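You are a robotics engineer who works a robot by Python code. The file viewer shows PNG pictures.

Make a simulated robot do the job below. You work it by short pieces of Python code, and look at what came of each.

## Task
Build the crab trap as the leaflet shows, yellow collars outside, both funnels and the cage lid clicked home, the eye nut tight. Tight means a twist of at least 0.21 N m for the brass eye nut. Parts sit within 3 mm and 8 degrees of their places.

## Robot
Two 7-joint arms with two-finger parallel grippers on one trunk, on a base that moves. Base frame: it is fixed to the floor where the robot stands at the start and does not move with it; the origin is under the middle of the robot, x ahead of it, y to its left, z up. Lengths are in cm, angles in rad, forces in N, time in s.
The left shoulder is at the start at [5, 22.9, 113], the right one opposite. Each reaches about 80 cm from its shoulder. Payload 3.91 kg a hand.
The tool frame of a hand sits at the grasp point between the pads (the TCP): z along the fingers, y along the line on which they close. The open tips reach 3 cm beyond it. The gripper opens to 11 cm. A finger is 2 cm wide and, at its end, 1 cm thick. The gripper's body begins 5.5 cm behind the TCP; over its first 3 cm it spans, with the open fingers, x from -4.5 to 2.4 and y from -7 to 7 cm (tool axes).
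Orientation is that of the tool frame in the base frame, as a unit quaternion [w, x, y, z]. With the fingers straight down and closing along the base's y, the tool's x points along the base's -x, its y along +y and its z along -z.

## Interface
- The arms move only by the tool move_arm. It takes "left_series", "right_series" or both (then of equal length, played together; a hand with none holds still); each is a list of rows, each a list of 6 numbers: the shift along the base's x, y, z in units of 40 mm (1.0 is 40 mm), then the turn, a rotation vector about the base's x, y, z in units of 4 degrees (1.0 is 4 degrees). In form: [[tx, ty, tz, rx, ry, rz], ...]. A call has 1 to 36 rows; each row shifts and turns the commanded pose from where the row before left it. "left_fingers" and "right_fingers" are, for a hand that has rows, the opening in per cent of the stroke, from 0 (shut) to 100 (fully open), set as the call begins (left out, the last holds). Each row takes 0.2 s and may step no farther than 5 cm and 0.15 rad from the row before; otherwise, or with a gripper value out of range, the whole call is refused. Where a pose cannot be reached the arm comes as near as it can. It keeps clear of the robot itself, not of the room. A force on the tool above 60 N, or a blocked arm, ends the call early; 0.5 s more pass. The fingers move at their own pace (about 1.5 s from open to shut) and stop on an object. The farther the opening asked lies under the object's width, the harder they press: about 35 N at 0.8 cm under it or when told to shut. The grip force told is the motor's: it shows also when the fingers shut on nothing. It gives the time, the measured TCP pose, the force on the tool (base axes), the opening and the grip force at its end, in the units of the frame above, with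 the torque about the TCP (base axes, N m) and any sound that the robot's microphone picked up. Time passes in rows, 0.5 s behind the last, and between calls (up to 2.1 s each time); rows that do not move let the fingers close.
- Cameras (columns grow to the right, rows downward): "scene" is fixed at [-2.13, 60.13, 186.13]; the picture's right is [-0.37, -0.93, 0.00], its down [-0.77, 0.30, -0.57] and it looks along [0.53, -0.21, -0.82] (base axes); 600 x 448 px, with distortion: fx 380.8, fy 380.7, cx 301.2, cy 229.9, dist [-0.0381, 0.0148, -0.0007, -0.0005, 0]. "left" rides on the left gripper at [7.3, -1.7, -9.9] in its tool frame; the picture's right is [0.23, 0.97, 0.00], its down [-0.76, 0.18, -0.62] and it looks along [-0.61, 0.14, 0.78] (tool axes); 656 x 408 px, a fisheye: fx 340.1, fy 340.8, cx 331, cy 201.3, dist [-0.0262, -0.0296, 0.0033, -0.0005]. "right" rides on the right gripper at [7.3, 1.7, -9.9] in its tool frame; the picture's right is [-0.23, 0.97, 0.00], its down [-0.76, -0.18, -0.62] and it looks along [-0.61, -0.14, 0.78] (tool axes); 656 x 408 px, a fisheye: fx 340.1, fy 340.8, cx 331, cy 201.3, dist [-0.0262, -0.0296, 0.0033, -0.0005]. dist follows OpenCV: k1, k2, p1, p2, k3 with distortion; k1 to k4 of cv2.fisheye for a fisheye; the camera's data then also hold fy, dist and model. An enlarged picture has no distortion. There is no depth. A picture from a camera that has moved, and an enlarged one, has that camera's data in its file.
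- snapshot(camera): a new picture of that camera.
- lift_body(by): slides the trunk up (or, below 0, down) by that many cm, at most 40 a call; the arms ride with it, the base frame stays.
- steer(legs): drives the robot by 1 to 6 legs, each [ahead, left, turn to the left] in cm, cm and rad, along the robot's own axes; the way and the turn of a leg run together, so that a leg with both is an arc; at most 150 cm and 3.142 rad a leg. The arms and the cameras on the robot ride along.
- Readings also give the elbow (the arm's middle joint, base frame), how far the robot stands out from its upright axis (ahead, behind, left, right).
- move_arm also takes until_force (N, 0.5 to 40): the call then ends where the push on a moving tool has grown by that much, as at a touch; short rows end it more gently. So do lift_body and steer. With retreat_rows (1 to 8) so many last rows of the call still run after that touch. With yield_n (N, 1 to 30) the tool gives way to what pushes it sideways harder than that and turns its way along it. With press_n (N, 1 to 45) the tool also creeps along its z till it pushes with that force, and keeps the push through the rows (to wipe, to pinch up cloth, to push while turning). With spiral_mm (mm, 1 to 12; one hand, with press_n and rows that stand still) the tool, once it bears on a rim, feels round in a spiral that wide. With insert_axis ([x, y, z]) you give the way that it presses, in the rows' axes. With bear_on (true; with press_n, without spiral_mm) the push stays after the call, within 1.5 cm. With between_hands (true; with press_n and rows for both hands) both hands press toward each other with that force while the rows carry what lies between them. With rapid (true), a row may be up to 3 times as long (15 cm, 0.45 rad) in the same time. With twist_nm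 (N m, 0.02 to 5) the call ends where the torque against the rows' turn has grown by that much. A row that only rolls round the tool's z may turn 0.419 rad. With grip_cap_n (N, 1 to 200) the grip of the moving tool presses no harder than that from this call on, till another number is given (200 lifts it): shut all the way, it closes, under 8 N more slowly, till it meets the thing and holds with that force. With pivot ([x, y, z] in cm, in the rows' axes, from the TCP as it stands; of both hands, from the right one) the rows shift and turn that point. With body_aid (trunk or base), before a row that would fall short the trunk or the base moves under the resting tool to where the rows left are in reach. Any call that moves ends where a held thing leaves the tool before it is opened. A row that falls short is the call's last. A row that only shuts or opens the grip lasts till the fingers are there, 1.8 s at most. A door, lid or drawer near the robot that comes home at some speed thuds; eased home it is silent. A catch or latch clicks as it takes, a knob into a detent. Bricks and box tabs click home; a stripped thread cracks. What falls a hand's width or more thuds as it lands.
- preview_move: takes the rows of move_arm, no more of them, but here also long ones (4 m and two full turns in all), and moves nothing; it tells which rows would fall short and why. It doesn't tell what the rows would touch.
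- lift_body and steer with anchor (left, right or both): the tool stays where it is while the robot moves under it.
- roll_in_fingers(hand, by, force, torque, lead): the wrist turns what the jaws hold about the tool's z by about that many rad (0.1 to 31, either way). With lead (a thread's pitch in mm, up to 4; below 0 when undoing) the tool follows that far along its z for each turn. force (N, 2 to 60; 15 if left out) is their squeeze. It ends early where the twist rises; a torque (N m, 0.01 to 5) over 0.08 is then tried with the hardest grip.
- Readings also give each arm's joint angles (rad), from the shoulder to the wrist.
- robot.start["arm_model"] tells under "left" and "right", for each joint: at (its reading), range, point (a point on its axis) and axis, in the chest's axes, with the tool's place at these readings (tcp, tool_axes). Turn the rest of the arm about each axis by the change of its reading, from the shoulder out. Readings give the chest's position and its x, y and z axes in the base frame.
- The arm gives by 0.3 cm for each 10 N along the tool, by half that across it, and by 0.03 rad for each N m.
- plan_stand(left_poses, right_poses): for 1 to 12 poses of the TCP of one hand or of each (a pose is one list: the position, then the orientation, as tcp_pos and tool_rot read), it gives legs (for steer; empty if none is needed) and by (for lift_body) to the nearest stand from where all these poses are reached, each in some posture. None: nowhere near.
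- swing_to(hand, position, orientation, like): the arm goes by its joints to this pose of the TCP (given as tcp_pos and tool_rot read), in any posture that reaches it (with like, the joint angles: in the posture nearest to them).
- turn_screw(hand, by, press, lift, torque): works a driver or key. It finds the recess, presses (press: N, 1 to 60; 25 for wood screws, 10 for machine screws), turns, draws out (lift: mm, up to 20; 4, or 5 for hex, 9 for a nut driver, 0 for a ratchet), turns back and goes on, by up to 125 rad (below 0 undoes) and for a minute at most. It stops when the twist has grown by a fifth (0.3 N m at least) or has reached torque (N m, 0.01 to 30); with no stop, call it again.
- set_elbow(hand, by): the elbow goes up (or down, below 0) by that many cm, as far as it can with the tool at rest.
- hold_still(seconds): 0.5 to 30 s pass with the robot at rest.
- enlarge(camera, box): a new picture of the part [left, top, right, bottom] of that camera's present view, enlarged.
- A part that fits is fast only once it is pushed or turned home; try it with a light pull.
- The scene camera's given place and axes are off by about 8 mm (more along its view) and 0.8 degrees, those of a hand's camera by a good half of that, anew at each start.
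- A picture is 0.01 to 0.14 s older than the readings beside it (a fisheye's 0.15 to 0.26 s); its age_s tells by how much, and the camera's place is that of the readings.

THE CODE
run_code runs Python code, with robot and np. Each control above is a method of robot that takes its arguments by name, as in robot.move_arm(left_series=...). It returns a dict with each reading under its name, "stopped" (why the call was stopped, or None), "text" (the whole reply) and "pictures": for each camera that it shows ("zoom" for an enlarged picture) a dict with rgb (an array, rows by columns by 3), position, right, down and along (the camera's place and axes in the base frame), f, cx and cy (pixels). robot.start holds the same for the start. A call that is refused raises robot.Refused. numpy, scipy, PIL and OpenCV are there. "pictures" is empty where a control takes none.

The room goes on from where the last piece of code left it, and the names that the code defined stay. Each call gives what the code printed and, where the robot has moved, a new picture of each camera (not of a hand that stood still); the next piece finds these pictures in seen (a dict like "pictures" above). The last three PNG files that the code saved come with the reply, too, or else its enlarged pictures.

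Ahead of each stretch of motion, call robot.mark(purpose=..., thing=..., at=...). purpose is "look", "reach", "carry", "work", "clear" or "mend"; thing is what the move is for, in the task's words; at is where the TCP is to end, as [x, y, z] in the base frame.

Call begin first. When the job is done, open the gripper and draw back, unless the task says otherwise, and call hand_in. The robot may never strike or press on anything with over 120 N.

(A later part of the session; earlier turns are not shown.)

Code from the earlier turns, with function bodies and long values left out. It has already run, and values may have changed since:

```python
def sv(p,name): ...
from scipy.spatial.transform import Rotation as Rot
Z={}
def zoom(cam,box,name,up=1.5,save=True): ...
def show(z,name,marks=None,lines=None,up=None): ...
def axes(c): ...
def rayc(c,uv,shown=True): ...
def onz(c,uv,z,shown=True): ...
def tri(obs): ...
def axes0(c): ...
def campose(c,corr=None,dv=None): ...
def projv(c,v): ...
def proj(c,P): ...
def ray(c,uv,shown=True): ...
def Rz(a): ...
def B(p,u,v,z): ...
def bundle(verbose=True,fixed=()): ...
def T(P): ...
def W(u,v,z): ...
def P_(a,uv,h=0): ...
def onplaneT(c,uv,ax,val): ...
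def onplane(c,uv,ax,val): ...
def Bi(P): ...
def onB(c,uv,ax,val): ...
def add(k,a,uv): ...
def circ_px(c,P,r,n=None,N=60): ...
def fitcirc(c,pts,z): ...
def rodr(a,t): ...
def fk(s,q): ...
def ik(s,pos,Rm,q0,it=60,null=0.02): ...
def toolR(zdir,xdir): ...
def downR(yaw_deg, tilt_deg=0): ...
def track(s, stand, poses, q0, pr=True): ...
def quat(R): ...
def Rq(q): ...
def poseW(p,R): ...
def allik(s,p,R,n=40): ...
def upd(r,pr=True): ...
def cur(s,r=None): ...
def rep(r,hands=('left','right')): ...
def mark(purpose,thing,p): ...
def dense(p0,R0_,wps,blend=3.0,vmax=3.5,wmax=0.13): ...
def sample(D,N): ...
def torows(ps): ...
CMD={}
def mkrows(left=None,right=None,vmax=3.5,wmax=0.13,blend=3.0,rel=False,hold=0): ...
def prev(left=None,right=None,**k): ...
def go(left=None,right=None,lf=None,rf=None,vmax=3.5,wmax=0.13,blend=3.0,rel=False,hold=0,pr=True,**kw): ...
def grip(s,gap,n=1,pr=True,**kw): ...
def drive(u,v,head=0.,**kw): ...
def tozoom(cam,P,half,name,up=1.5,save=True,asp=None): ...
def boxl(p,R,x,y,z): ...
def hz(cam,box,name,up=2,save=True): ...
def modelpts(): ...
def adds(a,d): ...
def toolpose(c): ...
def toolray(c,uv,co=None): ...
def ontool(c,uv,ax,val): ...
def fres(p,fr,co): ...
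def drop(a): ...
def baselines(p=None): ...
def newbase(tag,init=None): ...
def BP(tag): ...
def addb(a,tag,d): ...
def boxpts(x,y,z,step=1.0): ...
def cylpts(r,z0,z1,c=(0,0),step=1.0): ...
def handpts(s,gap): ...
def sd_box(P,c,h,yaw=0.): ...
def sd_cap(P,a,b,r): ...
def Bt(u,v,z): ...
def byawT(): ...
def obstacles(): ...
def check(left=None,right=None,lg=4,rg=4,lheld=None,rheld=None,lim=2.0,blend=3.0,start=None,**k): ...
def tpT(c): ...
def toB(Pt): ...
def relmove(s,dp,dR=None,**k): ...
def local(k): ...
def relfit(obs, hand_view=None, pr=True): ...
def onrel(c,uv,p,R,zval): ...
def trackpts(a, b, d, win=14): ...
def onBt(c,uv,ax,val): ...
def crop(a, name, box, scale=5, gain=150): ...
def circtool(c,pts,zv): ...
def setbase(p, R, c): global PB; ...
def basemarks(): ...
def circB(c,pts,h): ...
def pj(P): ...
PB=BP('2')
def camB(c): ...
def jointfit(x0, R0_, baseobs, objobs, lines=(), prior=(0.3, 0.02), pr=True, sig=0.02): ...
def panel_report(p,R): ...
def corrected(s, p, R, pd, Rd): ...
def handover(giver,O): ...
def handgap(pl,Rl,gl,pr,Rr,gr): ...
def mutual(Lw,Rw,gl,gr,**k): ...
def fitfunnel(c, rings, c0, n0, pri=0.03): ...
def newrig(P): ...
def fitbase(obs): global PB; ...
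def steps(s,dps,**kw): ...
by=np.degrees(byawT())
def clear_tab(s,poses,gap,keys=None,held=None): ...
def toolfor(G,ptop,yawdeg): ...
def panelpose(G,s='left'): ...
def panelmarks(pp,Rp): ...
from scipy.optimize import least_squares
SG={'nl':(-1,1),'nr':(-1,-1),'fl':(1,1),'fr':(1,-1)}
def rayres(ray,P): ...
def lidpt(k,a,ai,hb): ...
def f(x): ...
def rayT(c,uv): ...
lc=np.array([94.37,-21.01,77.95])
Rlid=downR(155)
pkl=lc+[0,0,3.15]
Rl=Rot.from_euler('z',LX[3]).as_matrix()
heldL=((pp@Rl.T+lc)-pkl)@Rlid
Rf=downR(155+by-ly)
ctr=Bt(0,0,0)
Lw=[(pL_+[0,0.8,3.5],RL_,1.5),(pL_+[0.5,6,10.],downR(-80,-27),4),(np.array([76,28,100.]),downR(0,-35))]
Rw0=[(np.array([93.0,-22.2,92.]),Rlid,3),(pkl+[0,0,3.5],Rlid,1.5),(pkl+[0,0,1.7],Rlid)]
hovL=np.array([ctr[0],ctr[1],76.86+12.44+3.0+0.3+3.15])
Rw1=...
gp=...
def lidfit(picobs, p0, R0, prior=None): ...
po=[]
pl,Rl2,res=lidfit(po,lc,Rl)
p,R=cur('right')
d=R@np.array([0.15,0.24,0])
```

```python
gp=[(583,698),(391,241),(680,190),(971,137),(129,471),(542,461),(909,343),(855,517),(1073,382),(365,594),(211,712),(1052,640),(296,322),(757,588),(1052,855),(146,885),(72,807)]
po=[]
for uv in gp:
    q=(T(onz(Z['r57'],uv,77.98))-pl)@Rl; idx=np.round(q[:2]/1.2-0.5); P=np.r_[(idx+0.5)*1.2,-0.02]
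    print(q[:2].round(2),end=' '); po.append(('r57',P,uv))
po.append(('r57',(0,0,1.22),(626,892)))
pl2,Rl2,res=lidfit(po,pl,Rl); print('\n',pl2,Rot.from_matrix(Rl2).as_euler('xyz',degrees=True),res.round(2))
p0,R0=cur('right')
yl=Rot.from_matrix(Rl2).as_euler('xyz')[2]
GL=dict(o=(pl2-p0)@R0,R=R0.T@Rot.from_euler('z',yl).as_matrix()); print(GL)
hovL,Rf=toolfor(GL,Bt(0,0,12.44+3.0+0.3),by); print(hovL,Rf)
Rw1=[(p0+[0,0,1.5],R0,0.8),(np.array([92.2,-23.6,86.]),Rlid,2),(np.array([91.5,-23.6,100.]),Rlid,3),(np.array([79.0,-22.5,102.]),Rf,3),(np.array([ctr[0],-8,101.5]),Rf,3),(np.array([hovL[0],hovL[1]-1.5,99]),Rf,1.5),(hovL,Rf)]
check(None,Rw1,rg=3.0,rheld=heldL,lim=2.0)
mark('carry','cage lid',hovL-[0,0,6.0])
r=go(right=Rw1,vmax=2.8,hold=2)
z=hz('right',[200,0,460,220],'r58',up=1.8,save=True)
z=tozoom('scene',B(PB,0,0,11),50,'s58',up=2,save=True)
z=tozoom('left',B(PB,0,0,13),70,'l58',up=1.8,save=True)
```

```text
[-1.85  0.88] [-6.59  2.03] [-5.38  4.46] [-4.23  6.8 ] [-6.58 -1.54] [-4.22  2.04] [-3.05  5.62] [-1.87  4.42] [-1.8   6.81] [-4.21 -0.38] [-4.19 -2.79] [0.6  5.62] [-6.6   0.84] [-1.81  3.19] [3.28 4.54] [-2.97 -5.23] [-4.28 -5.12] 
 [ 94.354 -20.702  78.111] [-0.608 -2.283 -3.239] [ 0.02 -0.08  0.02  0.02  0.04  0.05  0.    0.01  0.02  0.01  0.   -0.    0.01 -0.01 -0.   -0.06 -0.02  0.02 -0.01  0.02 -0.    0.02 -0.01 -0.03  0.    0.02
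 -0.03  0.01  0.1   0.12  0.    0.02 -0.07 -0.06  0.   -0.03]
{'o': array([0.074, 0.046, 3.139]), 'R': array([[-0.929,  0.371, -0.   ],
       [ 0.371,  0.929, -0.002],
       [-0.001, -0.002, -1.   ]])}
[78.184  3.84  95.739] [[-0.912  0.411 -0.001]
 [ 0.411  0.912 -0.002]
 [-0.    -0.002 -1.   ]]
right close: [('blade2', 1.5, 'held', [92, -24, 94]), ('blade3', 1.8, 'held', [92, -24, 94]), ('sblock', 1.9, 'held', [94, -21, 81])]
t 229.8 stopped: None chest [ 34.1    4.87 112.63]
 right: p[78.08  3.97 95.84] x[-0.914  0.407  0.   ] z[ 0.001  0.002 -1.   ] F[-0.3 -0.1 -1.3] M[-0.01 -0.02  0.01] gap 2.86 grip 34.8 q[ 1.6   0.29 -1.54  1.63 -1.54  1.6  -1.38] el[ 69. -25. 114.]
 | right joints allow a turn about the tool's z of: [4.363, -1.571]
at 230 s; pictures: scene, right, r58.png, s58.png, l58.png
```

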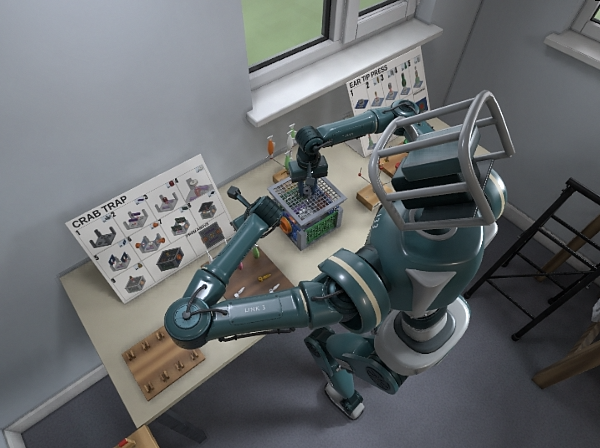

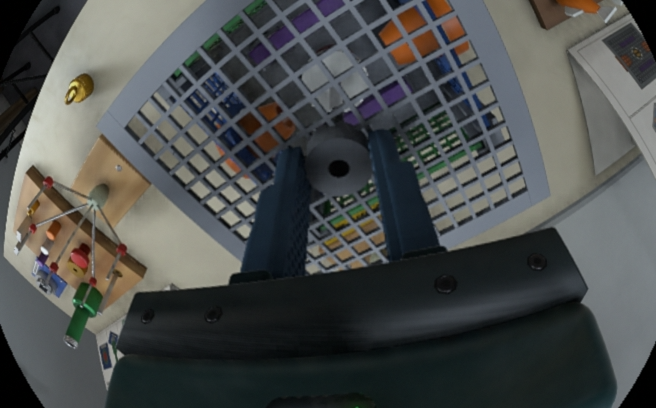

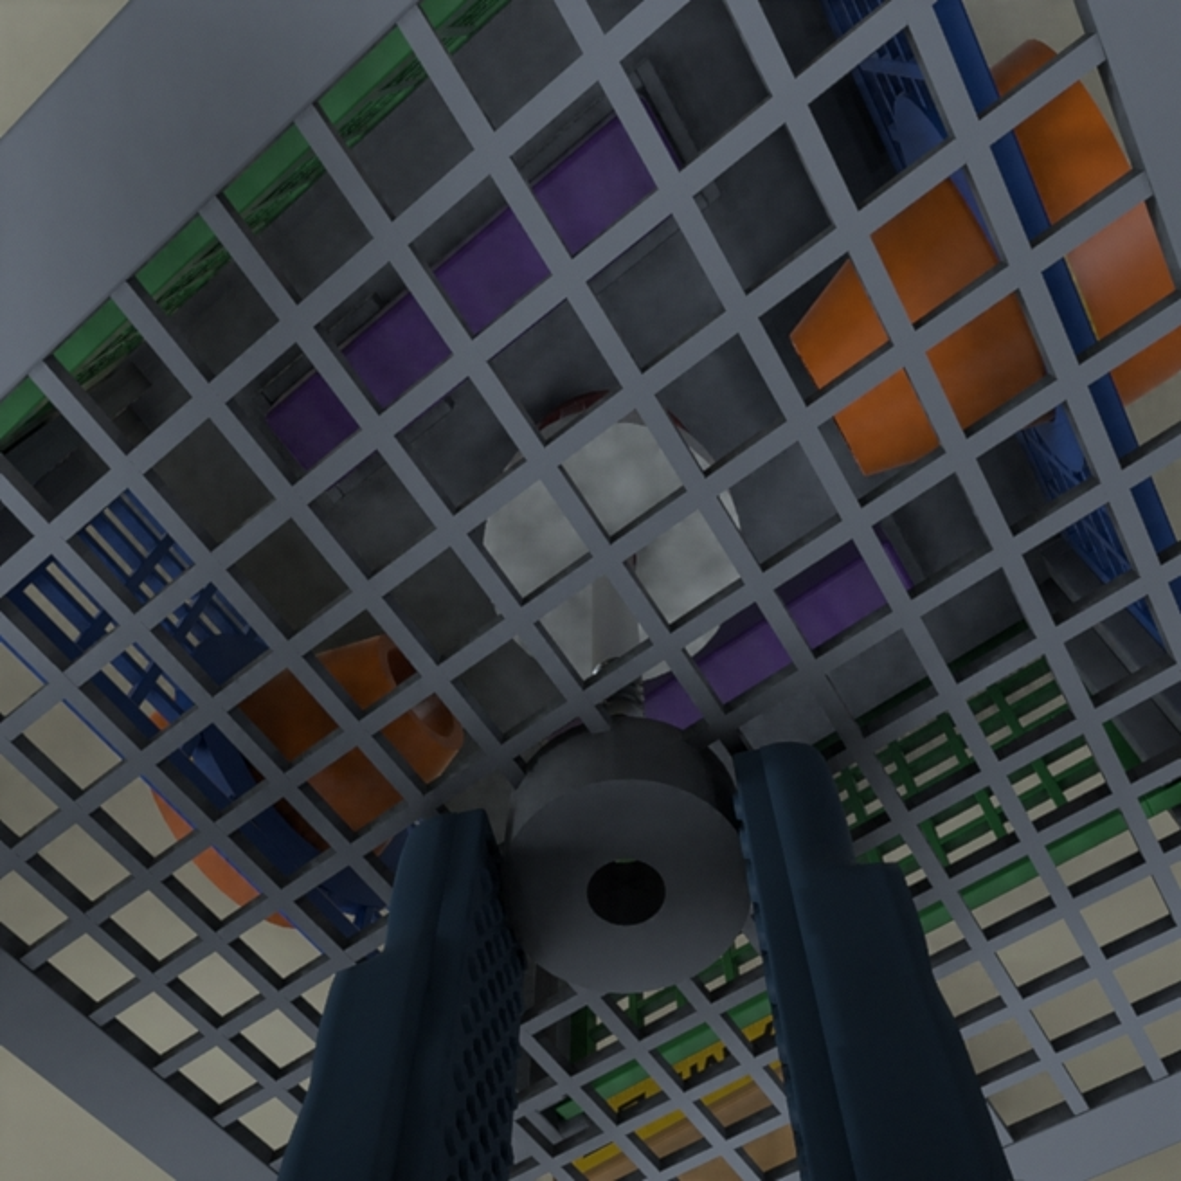

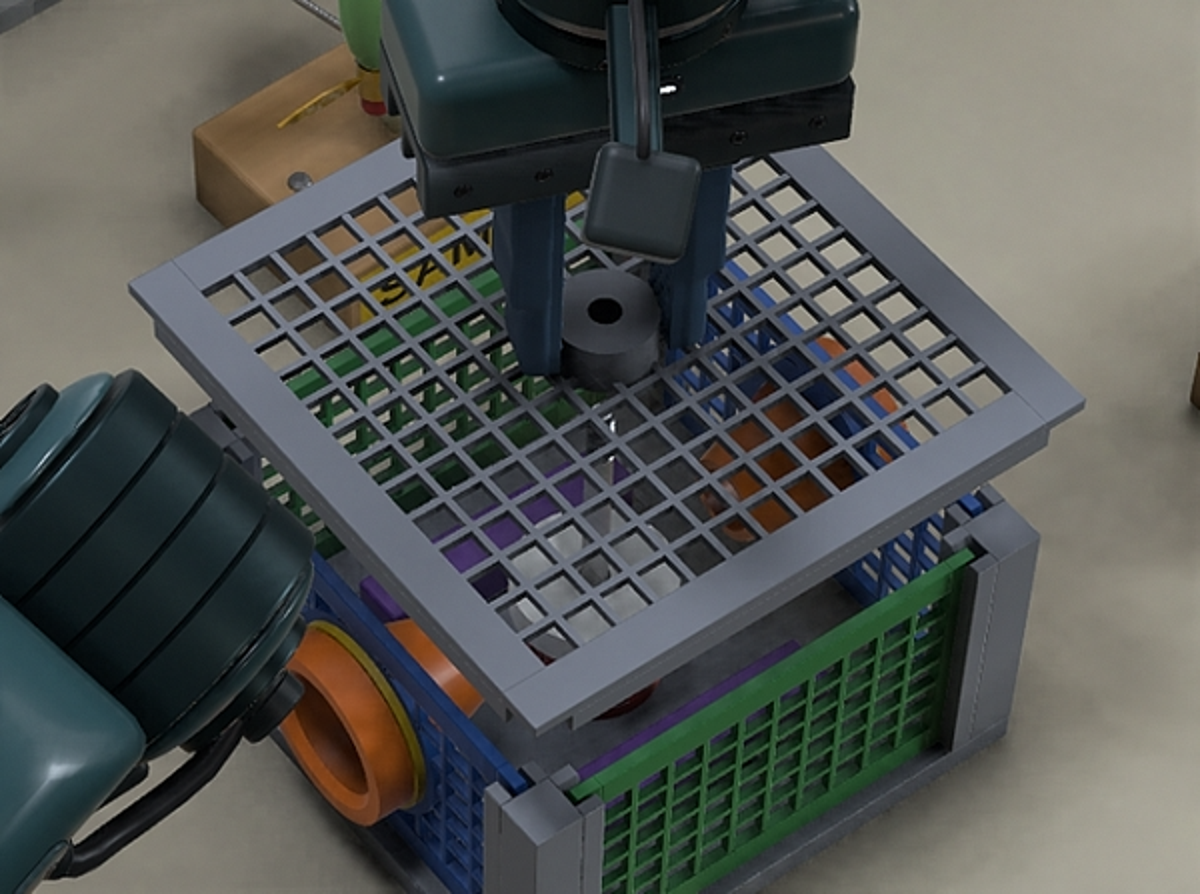

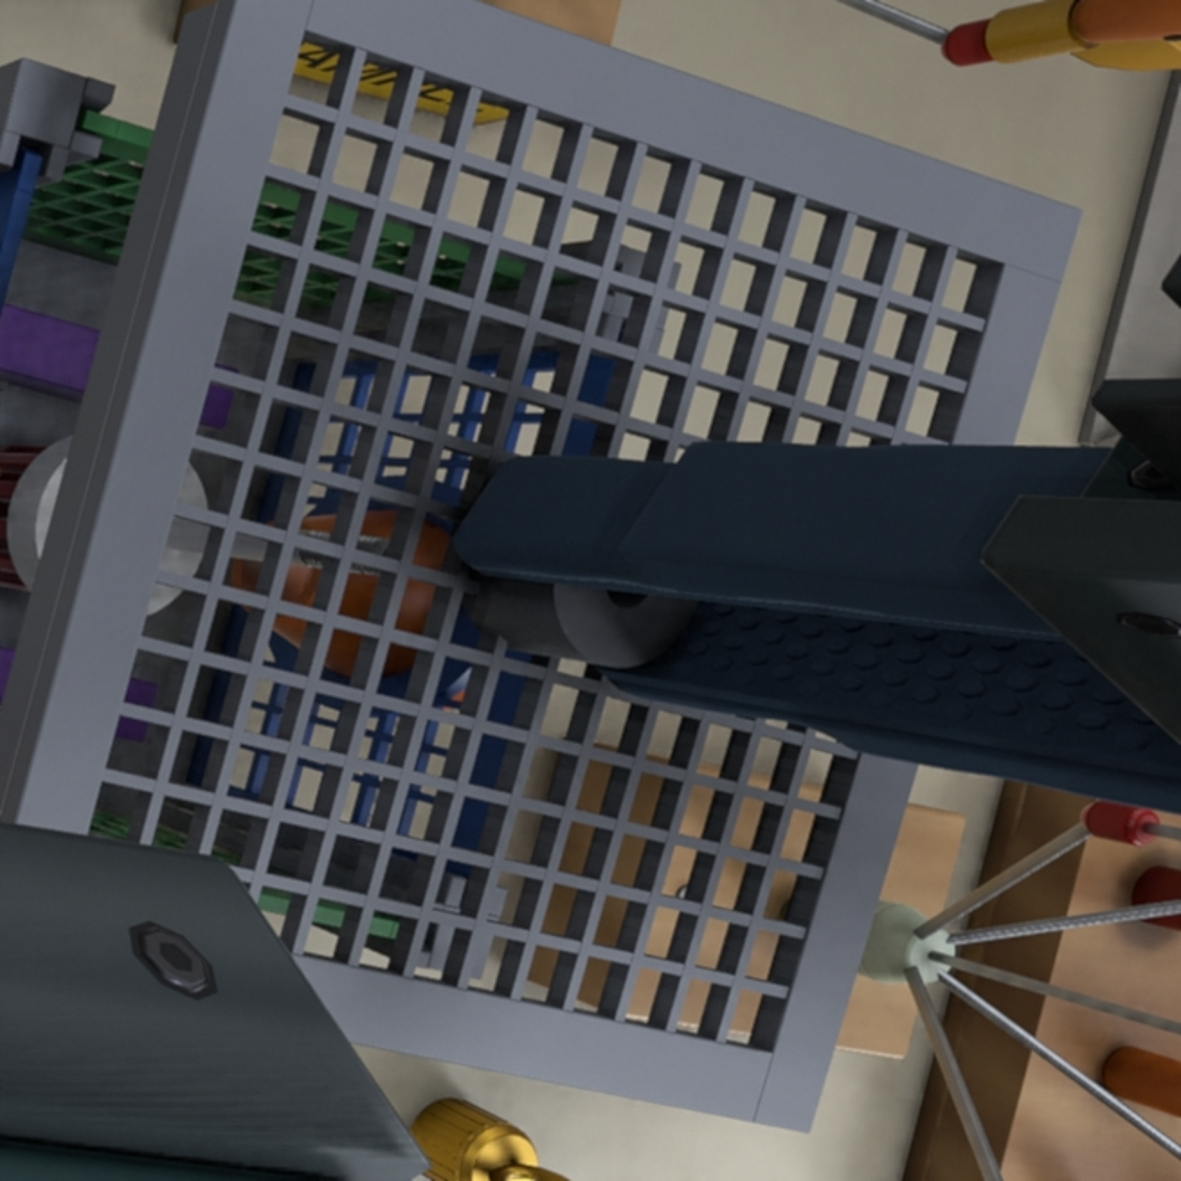

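```python
z=tozoom('left',B(PB,0,3,11),95,'l59',up=2,save=True)
z=tozoom('left',B(PB,0,0,13),22,'l59b',up=1.5,save=True)
z=hz('right',[300,80,380,190],'r59',up=1.5,save=True)
```

```text
at 230 s; pictures: l59.png, l59b.png, r59.png
```

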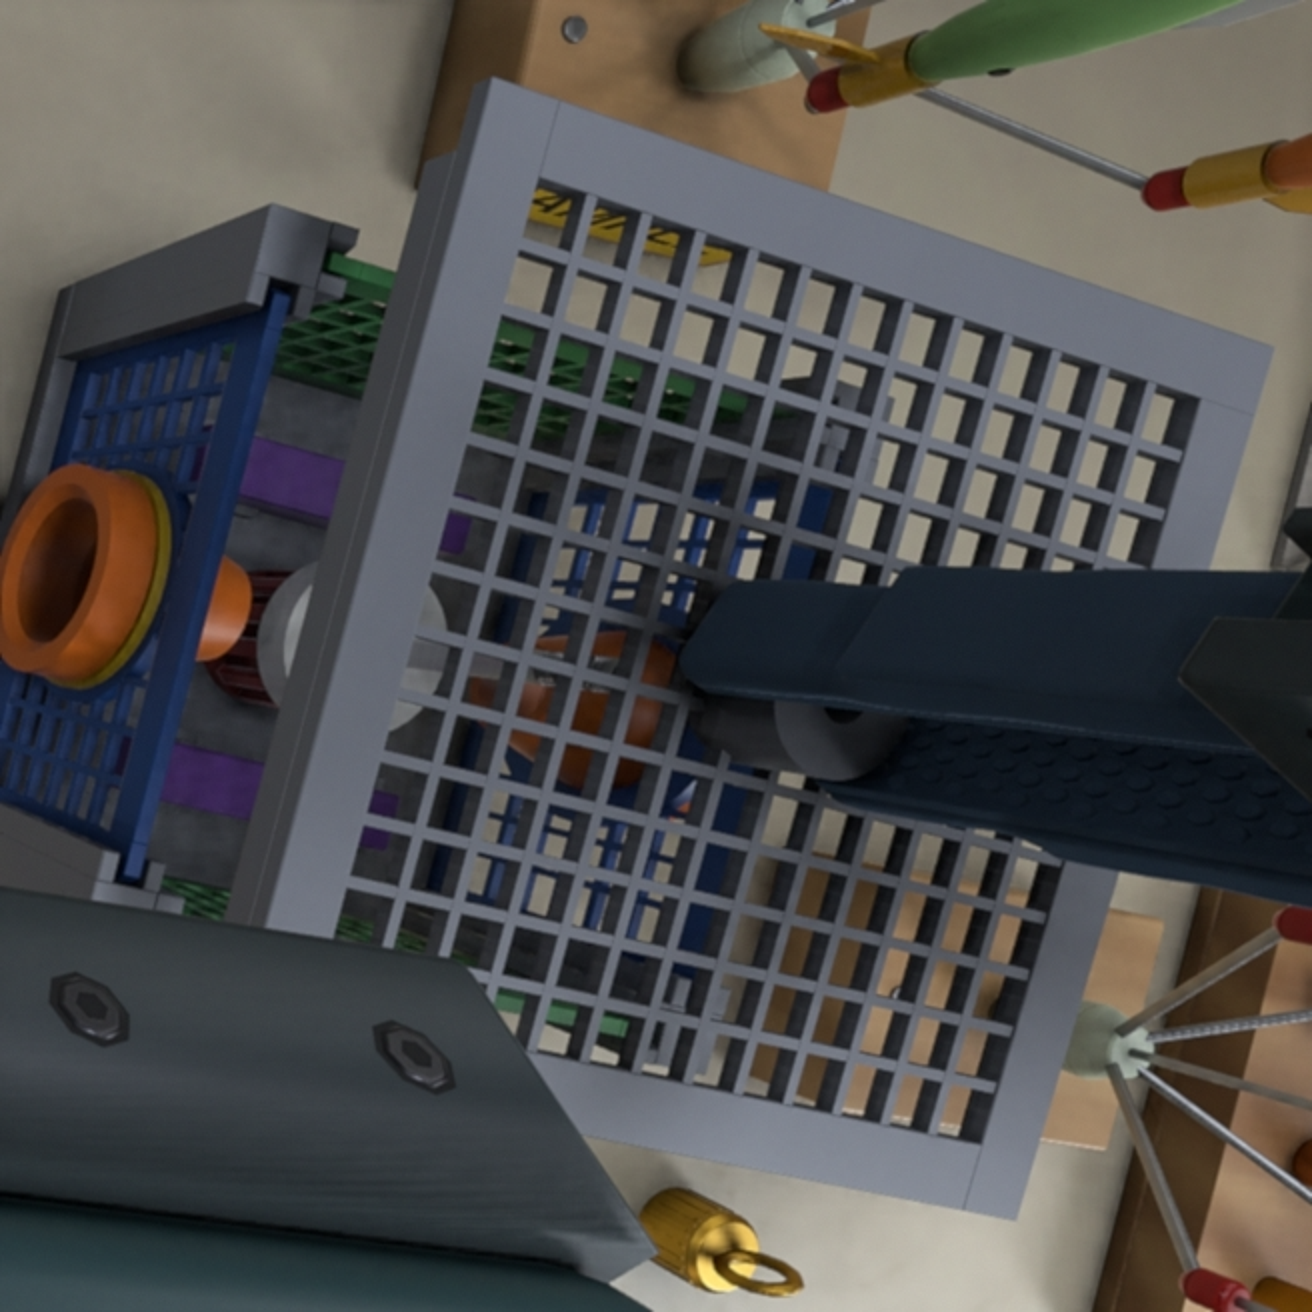

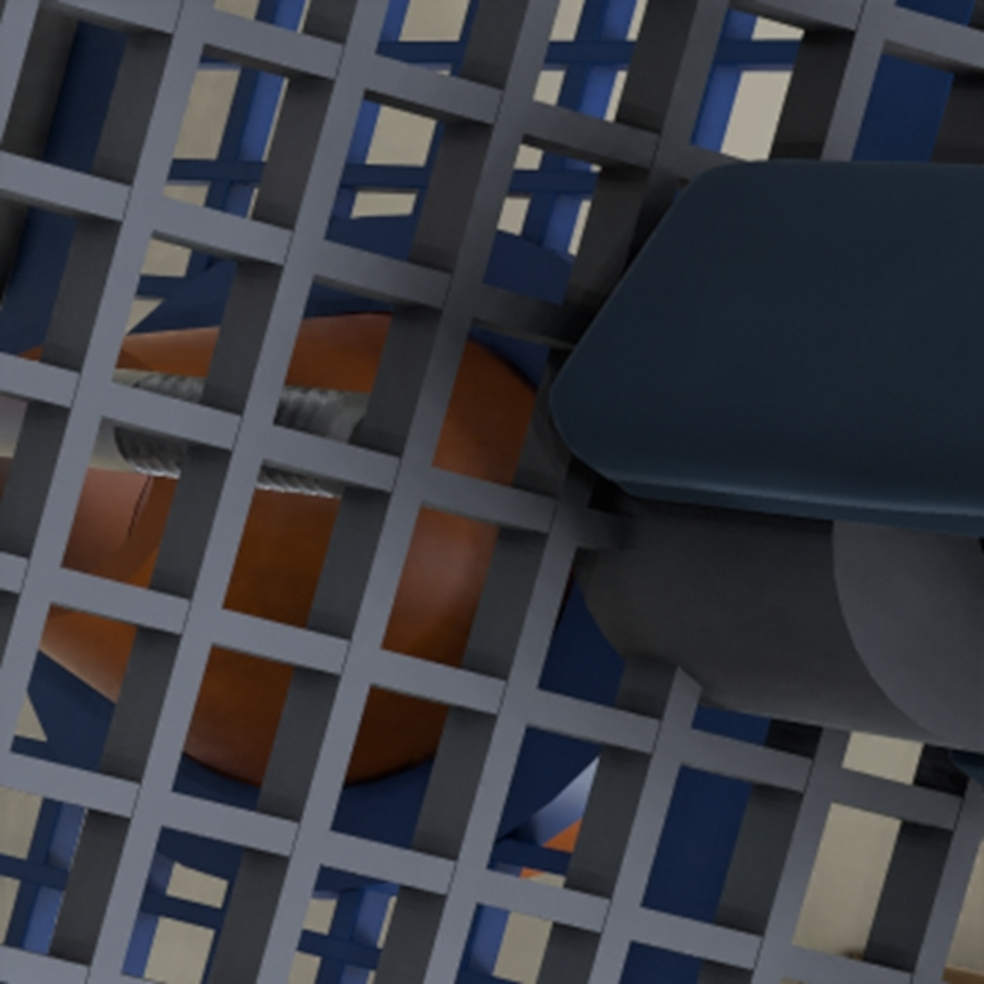

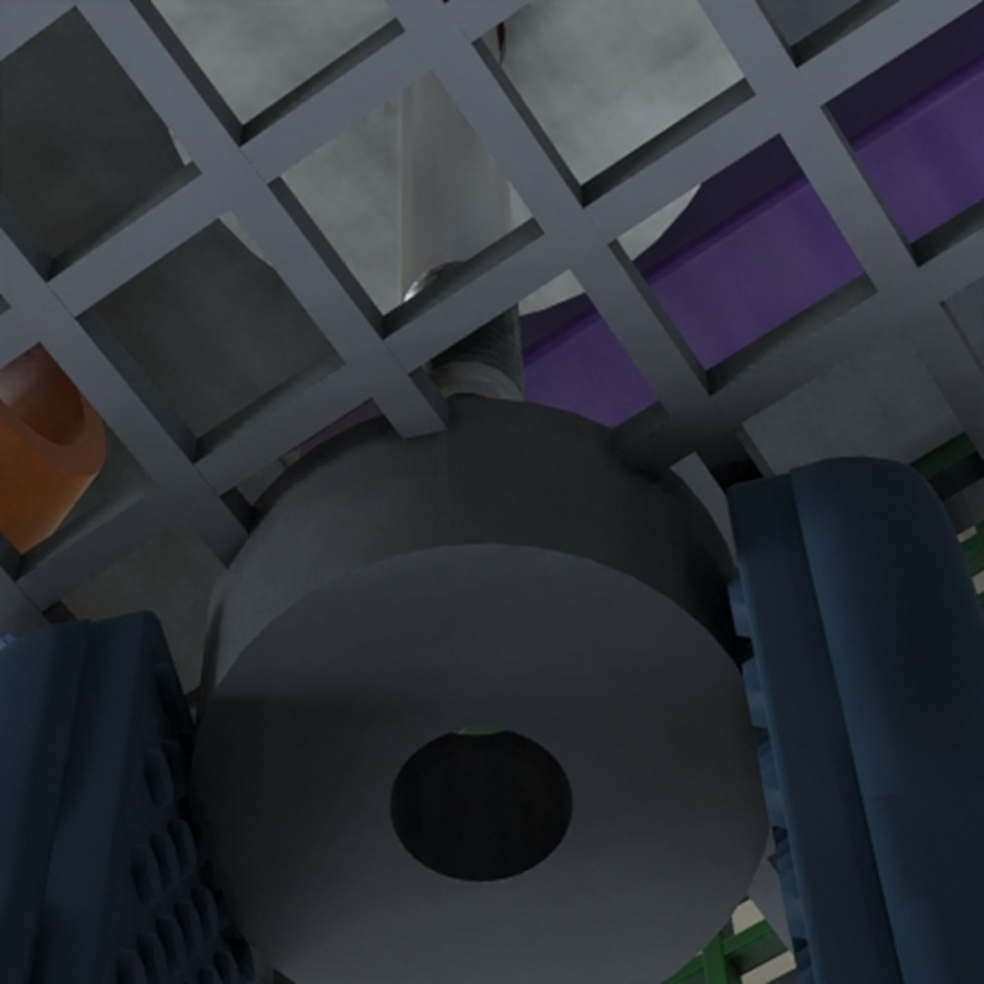

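```python
A_=8.77; WP=1.55; HP_=9.42
def bpt(k):
    if k=='rod': return np.array([0,0,12.45])
    t,c=k.split('_'); su,sv=SG[c]
    if t=='post': return np.array([su*A_,sv*A_,HP_])
    if t=='posti': return np.array([su*(A_-WP),sv*(A_-WP),HP_])
    if t=='postu': return np.array([su*(A_-WP),sv*A_,HP_])
    if t=='postv': return np.array([su*A_,sv*(A_-WP),HP_])
    if t=='base': return np.array([su*A_,sv*A_,0.8])
    if t=='base0': return np.array([su*A_,sv*A_,0.0])
def multifit(p0,R0,bobs,oobs,blines=(),olines=(),sig=0.025,pri=(0.3,0.03),extra=None):
    """bobs: (pic,key or base point,px); oobs: (pic,object point,px); blines: (pic,px) on the rod's axis; olines: (pic,px) on the object's z axis"""
    Rb=Rot.from_euler('z',byawT()).as_matrix(); pb=Bt(0,0,0)
    cams=sorted(set(c[0] for c,*_ in list(bobs)+list(oobs)+list(blines)+list(olines)))
    rb=[rayT(c,uv) for c,k,uv in bobs]; ro=[rayT(c,uv) for c,k,uv in oobs]; rl=[rayT(c,uv) for c,uv in blines]; rol=[rayT(c,uv) for c,uv in olines]
    def cr(x,c,ry):
        i=6+6*cams.index(c[0]); Q=Rot.from_rotvec(x[i+3:i+6]).as_matrix(); piv=pb+[0,0,10]
        return piv+Q@(ry[0]-piv)+x[i:i+3],Q@ry[1]
    def ld(ry,P,a):
        n=np.cross(ry[1],a); n/=np.linalg.norm(n); return (P-ry[0])@n
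    def g(x):
        R=Rot.from_rotvec(x[3:6]).as_matrix()@R0; p=p0+x[:3]; out=[]
        for ry,(c,k,uv) in zip(rb,bobs): out+=list(rayres(cr(x,c,ry),pb+Rb@(bpt(k) if isinstance(k,str) else np.array(k,float)))/sig)
        for ry,(c,k,uv) in zip(ro,oobs): out+=list(rayres(cr(x,c,ry),p+R@np.array(k,float))/sig)
        for ry,(c,uv) in zip(rl,blines): out.append(ld(cr(x,c,ry),pb,np.array([0,0,1.]))/(0.6*sig))
        for ry,(c,uv) in zip(rol,olines): out.append(ld(cr(x,c,ry),p,R[:,2])/(0.6*sig))
        out+=list(x[:3]/pri[0])+list(x[3:6]/pri[1])
        for j,c in enumerate(cams):
            i=6+6*j; out+=list(x[i:i+3]/(0.04 if c=='s' else 0.15))+list(x[i+3:i+6]/(0.002 if c=='s' else 0.005))
        return np.array(out)
    s=least_squares(g,np.zeros(6+6*len(cams)),loss='soft_l1',x_scale=np.tile([1,1,1,.1,.1,.1],1+len(cams)))
    x=s.x; C=np.linalg.inv(s.jac.T@s.jac); n=2*len(bobs)+2*len(oobs)
    print('res',np.round(s.fun[:n].reshape(-1,2)*sig,2).tolist(),np.round(s.fun[n:n+len(blines)+len(olines)]*0.6*sig,2))
    print('sd',np.sqrt(np.diag(C))[:6].round(3),'cams',cams,x[6:].round(3))
    return p0+x[:3],Rot.from_rotvec(x[3:6]).as_matrix()@R0
LP=lambda k: lidpt(k,9.19,7.79,1.22)
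pp,Rp=panelpose(GL,'right'); print('kin',toB(pp),Rot.from_matrix(Rp).as_euler('xyz',degrees=True),by)
bobs=[('s56','rod',(606,296)),('s56','post_nr',(1064,425)),('s56','post_nl',(540,748)),('s56','post_fr',(660,30)),('s58','post_nr',(1040,535)),('s58','post_nl',(535,846)),
 ('l59','post_fl',(273,203)),('l59','postv_fl',(330,223)),('l59','postu_fl',(256,273)),('l59','postu_nl',(101,880)),('l59','base0_fl',(58,290))]
oobs=[('s58',LP(k),uv) for k,uv in [('o_fl',(128,284)),('o_nl',(537,727)),('o_nr',(1086,401)),('i_fl',(202,293)),('i_nl',(545,667)),('i_nr',(1014,392)),('h',(604,311))]]
oobs+=[('l59',LP(k),uv) for k,uv in [('o_fl',(492,77)),('o_fr',(1273,348)),('o_nr',(1017,1220)),('i_fl',(539,178)),('i_fr',(1201,398)),('i_nr',(980,1144))]]
oobs+=[('r58',P,uv) for c,P,uv in po]+[('r59',LP('h'),(481,804))]
blines=[('l59b',(130,420)),('l59b',(320,442)),('r59',(456,200)),('r59',(460,300))]
pf,Rf2=multifit(pp,Rp,bobs,oobs,blines)
print('fit',toB(pf),Rot.from_matrix(Rf2).as_euler('xyz',degrees=True),by,'hole bottom',toB(pf+Rf2@[0,0,-0.3]))
```

```text
kin [-0.108  0.136 15.841] [ 0.217 -0.075 -2.209] -2.461167481750977
res [[0.01, 0.04], [-0.02, -0.02], [-0.01, -0.02], [0.01, 0.03], [-0.0, 0.01], [0.05, -0.02], [0.02, 0.03], [0.01, -0.02], [-0.05, 0.02], [0.05, 0.03], [0.01, -0.04], [0.02, -0.01], [-0.03, 0.07], [-0.02, -0.01], [-0.04, -0.02], [0.04, 0.01], [-0.07, -0.01], [0.03, 0.02], [0.03, -0.01], [-0.01, 0.0], [0.01, 0.0], [-0.0, -0.0], [0.0, 0.02], [-0.0, -0.03], [0.02, -0.05], [0.02, 0.0], [0.03, 0.03], [0.01, -0.02], [0.02, -0.02], [-0.0, -0.01], [0.01, -0.03], [-0.0, -0.06], [-0.02, 0.0], [-0.01, 0.02], [0.0, 0.03], [-0.0, 0.01], [0.0, 0.0], [-0.04, 0.01], [0.11, 0.23], [0.01, 0.06], [-0.06, -0.04], [-0.01, -0.01], [-0.01, -0.01]] [-0.   -0.01 -0.   -0.  ]
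sd [0.024 0.03  0.044 0.003 0.003 0.002] cams ['l', 'r', 's'] [-0.191 -0.129 -0.064 -0.004  0.    -0.003  0.012  0.103 -0.137  0.002  0.004 -0.003  0.005  0.004 -0.023 -0.     0.001  0.001]
fit [ 0.005  0.016 15.503] [ 0.217 -0.174 -2.6  ] -2.461167481750977 hole bottom [ 0.006  0.018 15.203]
at 230 s; pictures: none, as the robot has not moved
```

```python
p0,R0=cur('right'); GL=dict(o=(pf-p0)@R0,R=R0.T@Rf2)
mark('carry','cage lid',p0-[0,0,5.8])
dz=lambda h,n:[np.array([0,0,-h])]*n
r=steps('right',dz(0.5,4)+dz(0.2,6)+dz(0.4,4)+dz(0.15,7),until_force=5)
pp,Rp=panelpose(GL,'right'); print('kin',toB(pp),Rot.from_matrix(Rp).as_euler('xyz',degrees=True),r.get('heard'))
z=hz('right',[270,60,410,220],'r60',up=1.4,save=True)
z=tozoom('scene',B(PB,0,0,9),50,'s60',up=2,save=True)
```

```text
t 234.2 stopped: None chest [ 34.081   4.877 112.64 ]
 left: p[ 75.95  28.14 100.07] x[0.82  0.005 0.572] z[ 0.572 -0.002 -0.82 ] F[-0.  -0.3 -0.4] M[ 0.02  0.03 -0.05] gap 2.39 grip 0.1 q[ 1.76  1.17 -1.65  2.39 -2.04  1.38  1.28] el[ 53.  55. 115.]
 right: p[78.13  3.91 90.15] x[-0.914  0.407  0.   ] z[ 0.  0. -1.] F[-0.1 -0.8  4.3] M[-0.13  0.19  0.01] gap 2.86 grip 35.2 q[ 1.51  0.29 -1.61  1.62 -1.63  1.52 -1.38] el[ 69. -25. 111.]
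 | right joints allow a turn about the tool's z of: [4.363, -1.571]
kin [ 0.058 -0.048  9.813] [ 0.109 -0.137 -2.6  ] None
at 234 s; pictures: scene, right, r60.png, s60.png
```

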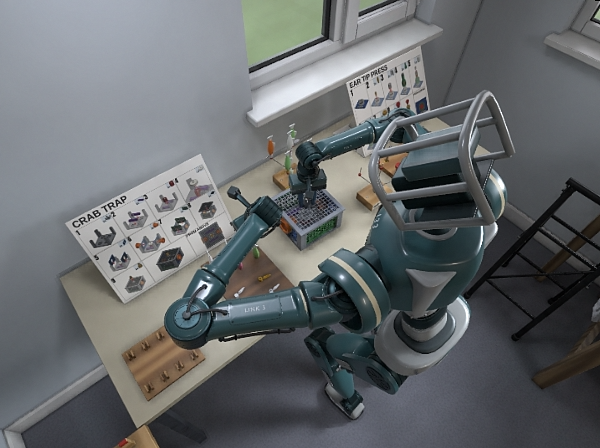

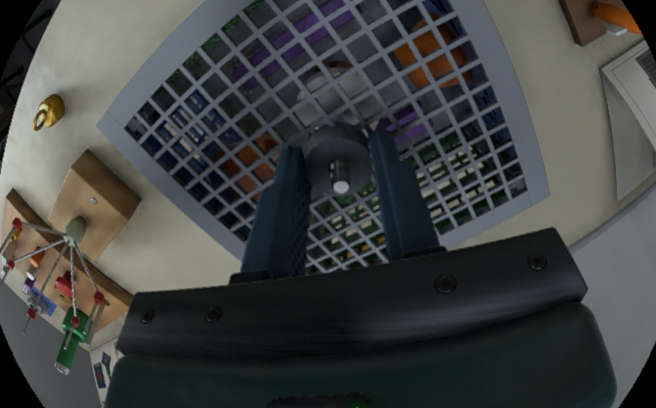

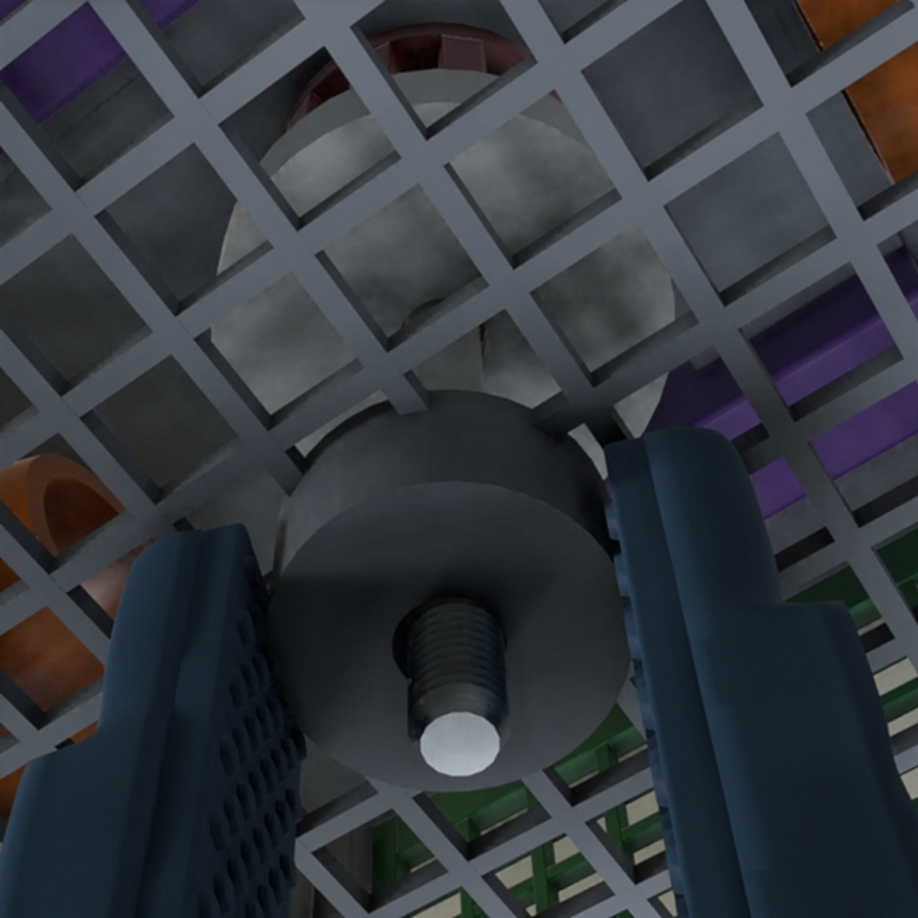

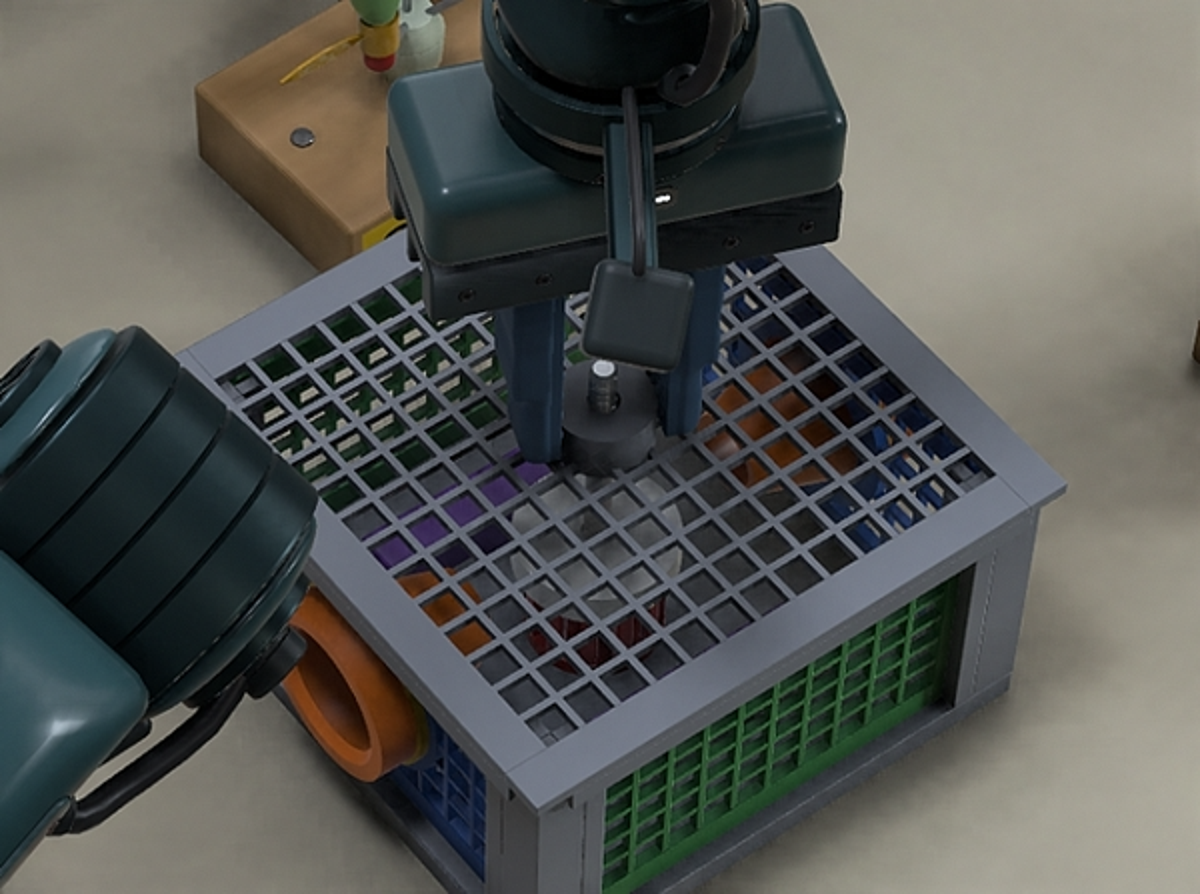

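```python
mark('work','cage lid',cur('right')[0]-[0,0,0.2])
r=steps('right',dz(0.1,8)+dz(0,2),until_force=24)
pp,Rp=panelpose(GL,'right'); print('kin',toB(pp),Rot.from_matrix(Rp).as_euler('xyz',degrees=True),r.get('heard'),r.get('right_mean force'),CMD['right'][0])
z=hz('right',[270,60,410,220],'r61',up=1.4,save=True)
z=tozoom('scene',B(PB,0,0,9),50,'s61',up=2,save=True)
```

```text
t 236.4 stopped: None chest [ 33.829   4.88  112.55 ]
 left: p[ 75.91  28.13 100.03] x[0.818 0.005 0.576] z[ 0.576 -0.001 -0.818] F[-0.4 -0.1  0.9] M[-0.01  0.01 -0.01] gap 2.39 grip 0.0 q[ 1.75  1.17 -1.65  2.39 -2.04  1.38  1.28] el[ 53.  55. 115.]
 right: p[78.12  3.9  90.14] x[-0.915  0.403 -0.004] z[ 0.006  0.004 -1.   ] F[ 0.9 -0.2 18.4] M[-0.12  0.09  0.06] gap 2.86 grip 35.3 q[ 1.51  0.29 -1.61  1.62 -1.63  1.52 -1.39] el[ 69. -25. 111.]
 | right joints allow a turn about the tool's z of: [4.363, -1.571]
kin [ 0.066 -0.04   9.803] [ 0.359 -0.466 -2.372] None [0.35, -1.19, 17.43] [78.184  3.84  89.089]
at 236 s; pictures: scene, r61.png, s61.png
```

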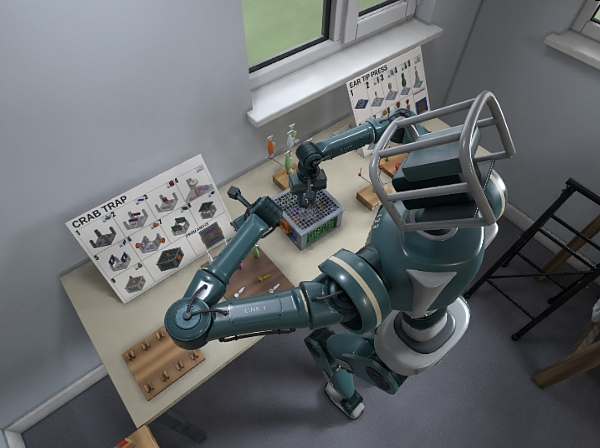

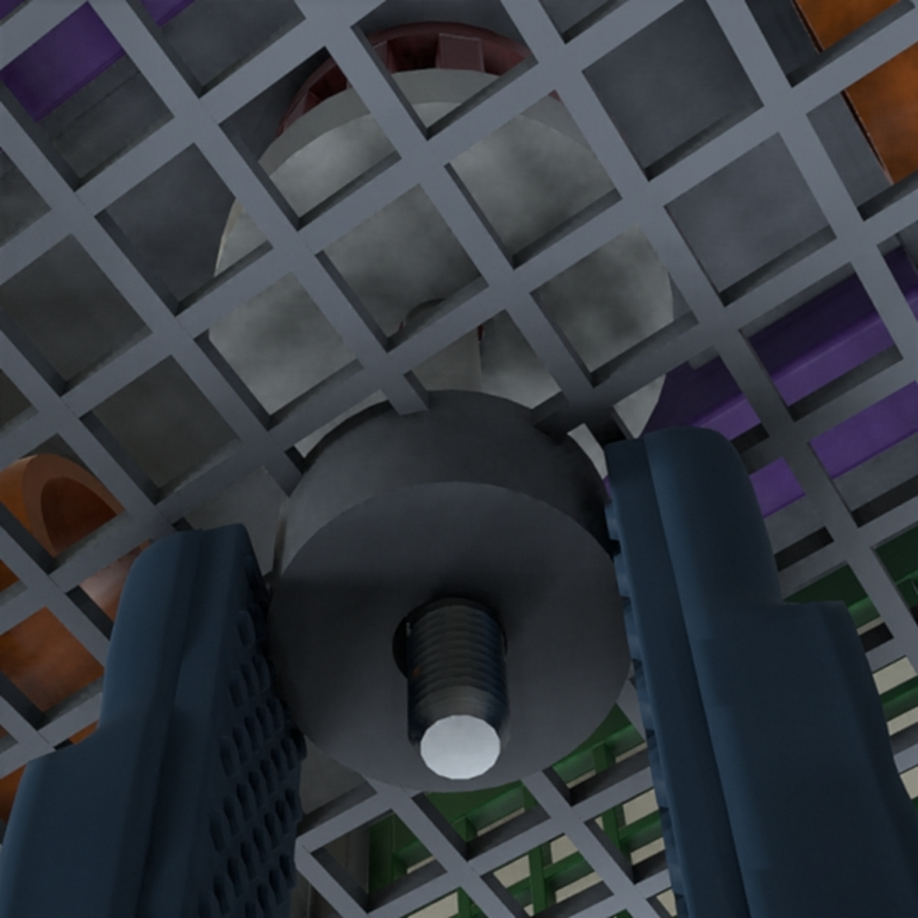

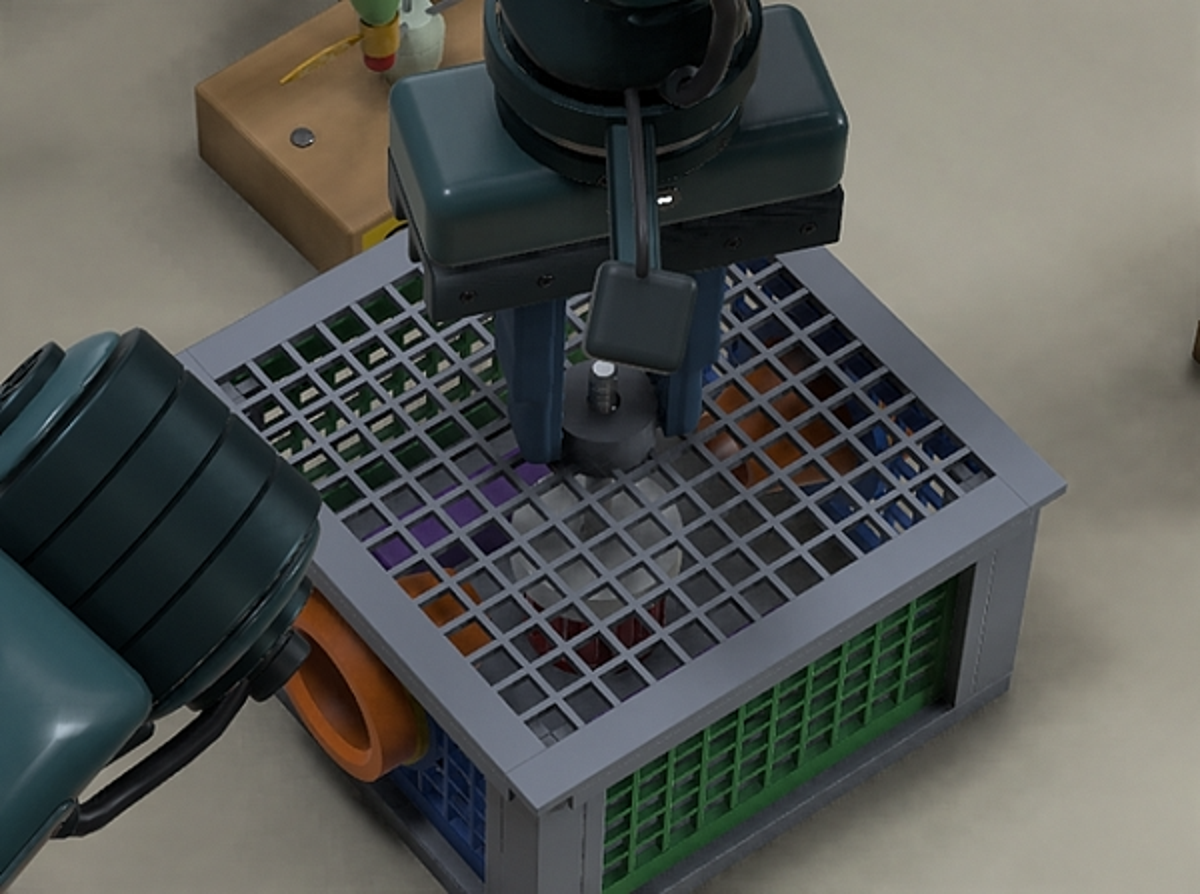

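```python
z=tozoom('left',B(PB,0,3,9),95,'l61',up=2,save=True)
z=tozoom('scene',B(PB,-8.8,8.8,9),9,'s61a',up=1.5,save=True)
z=tozoom('left',B(PB,8.8,8.8,9),20,'l61a',up=1.5,save=True)
```

```text
at 236 s; pictures: l61.png, s61a.png, l61a.png
```

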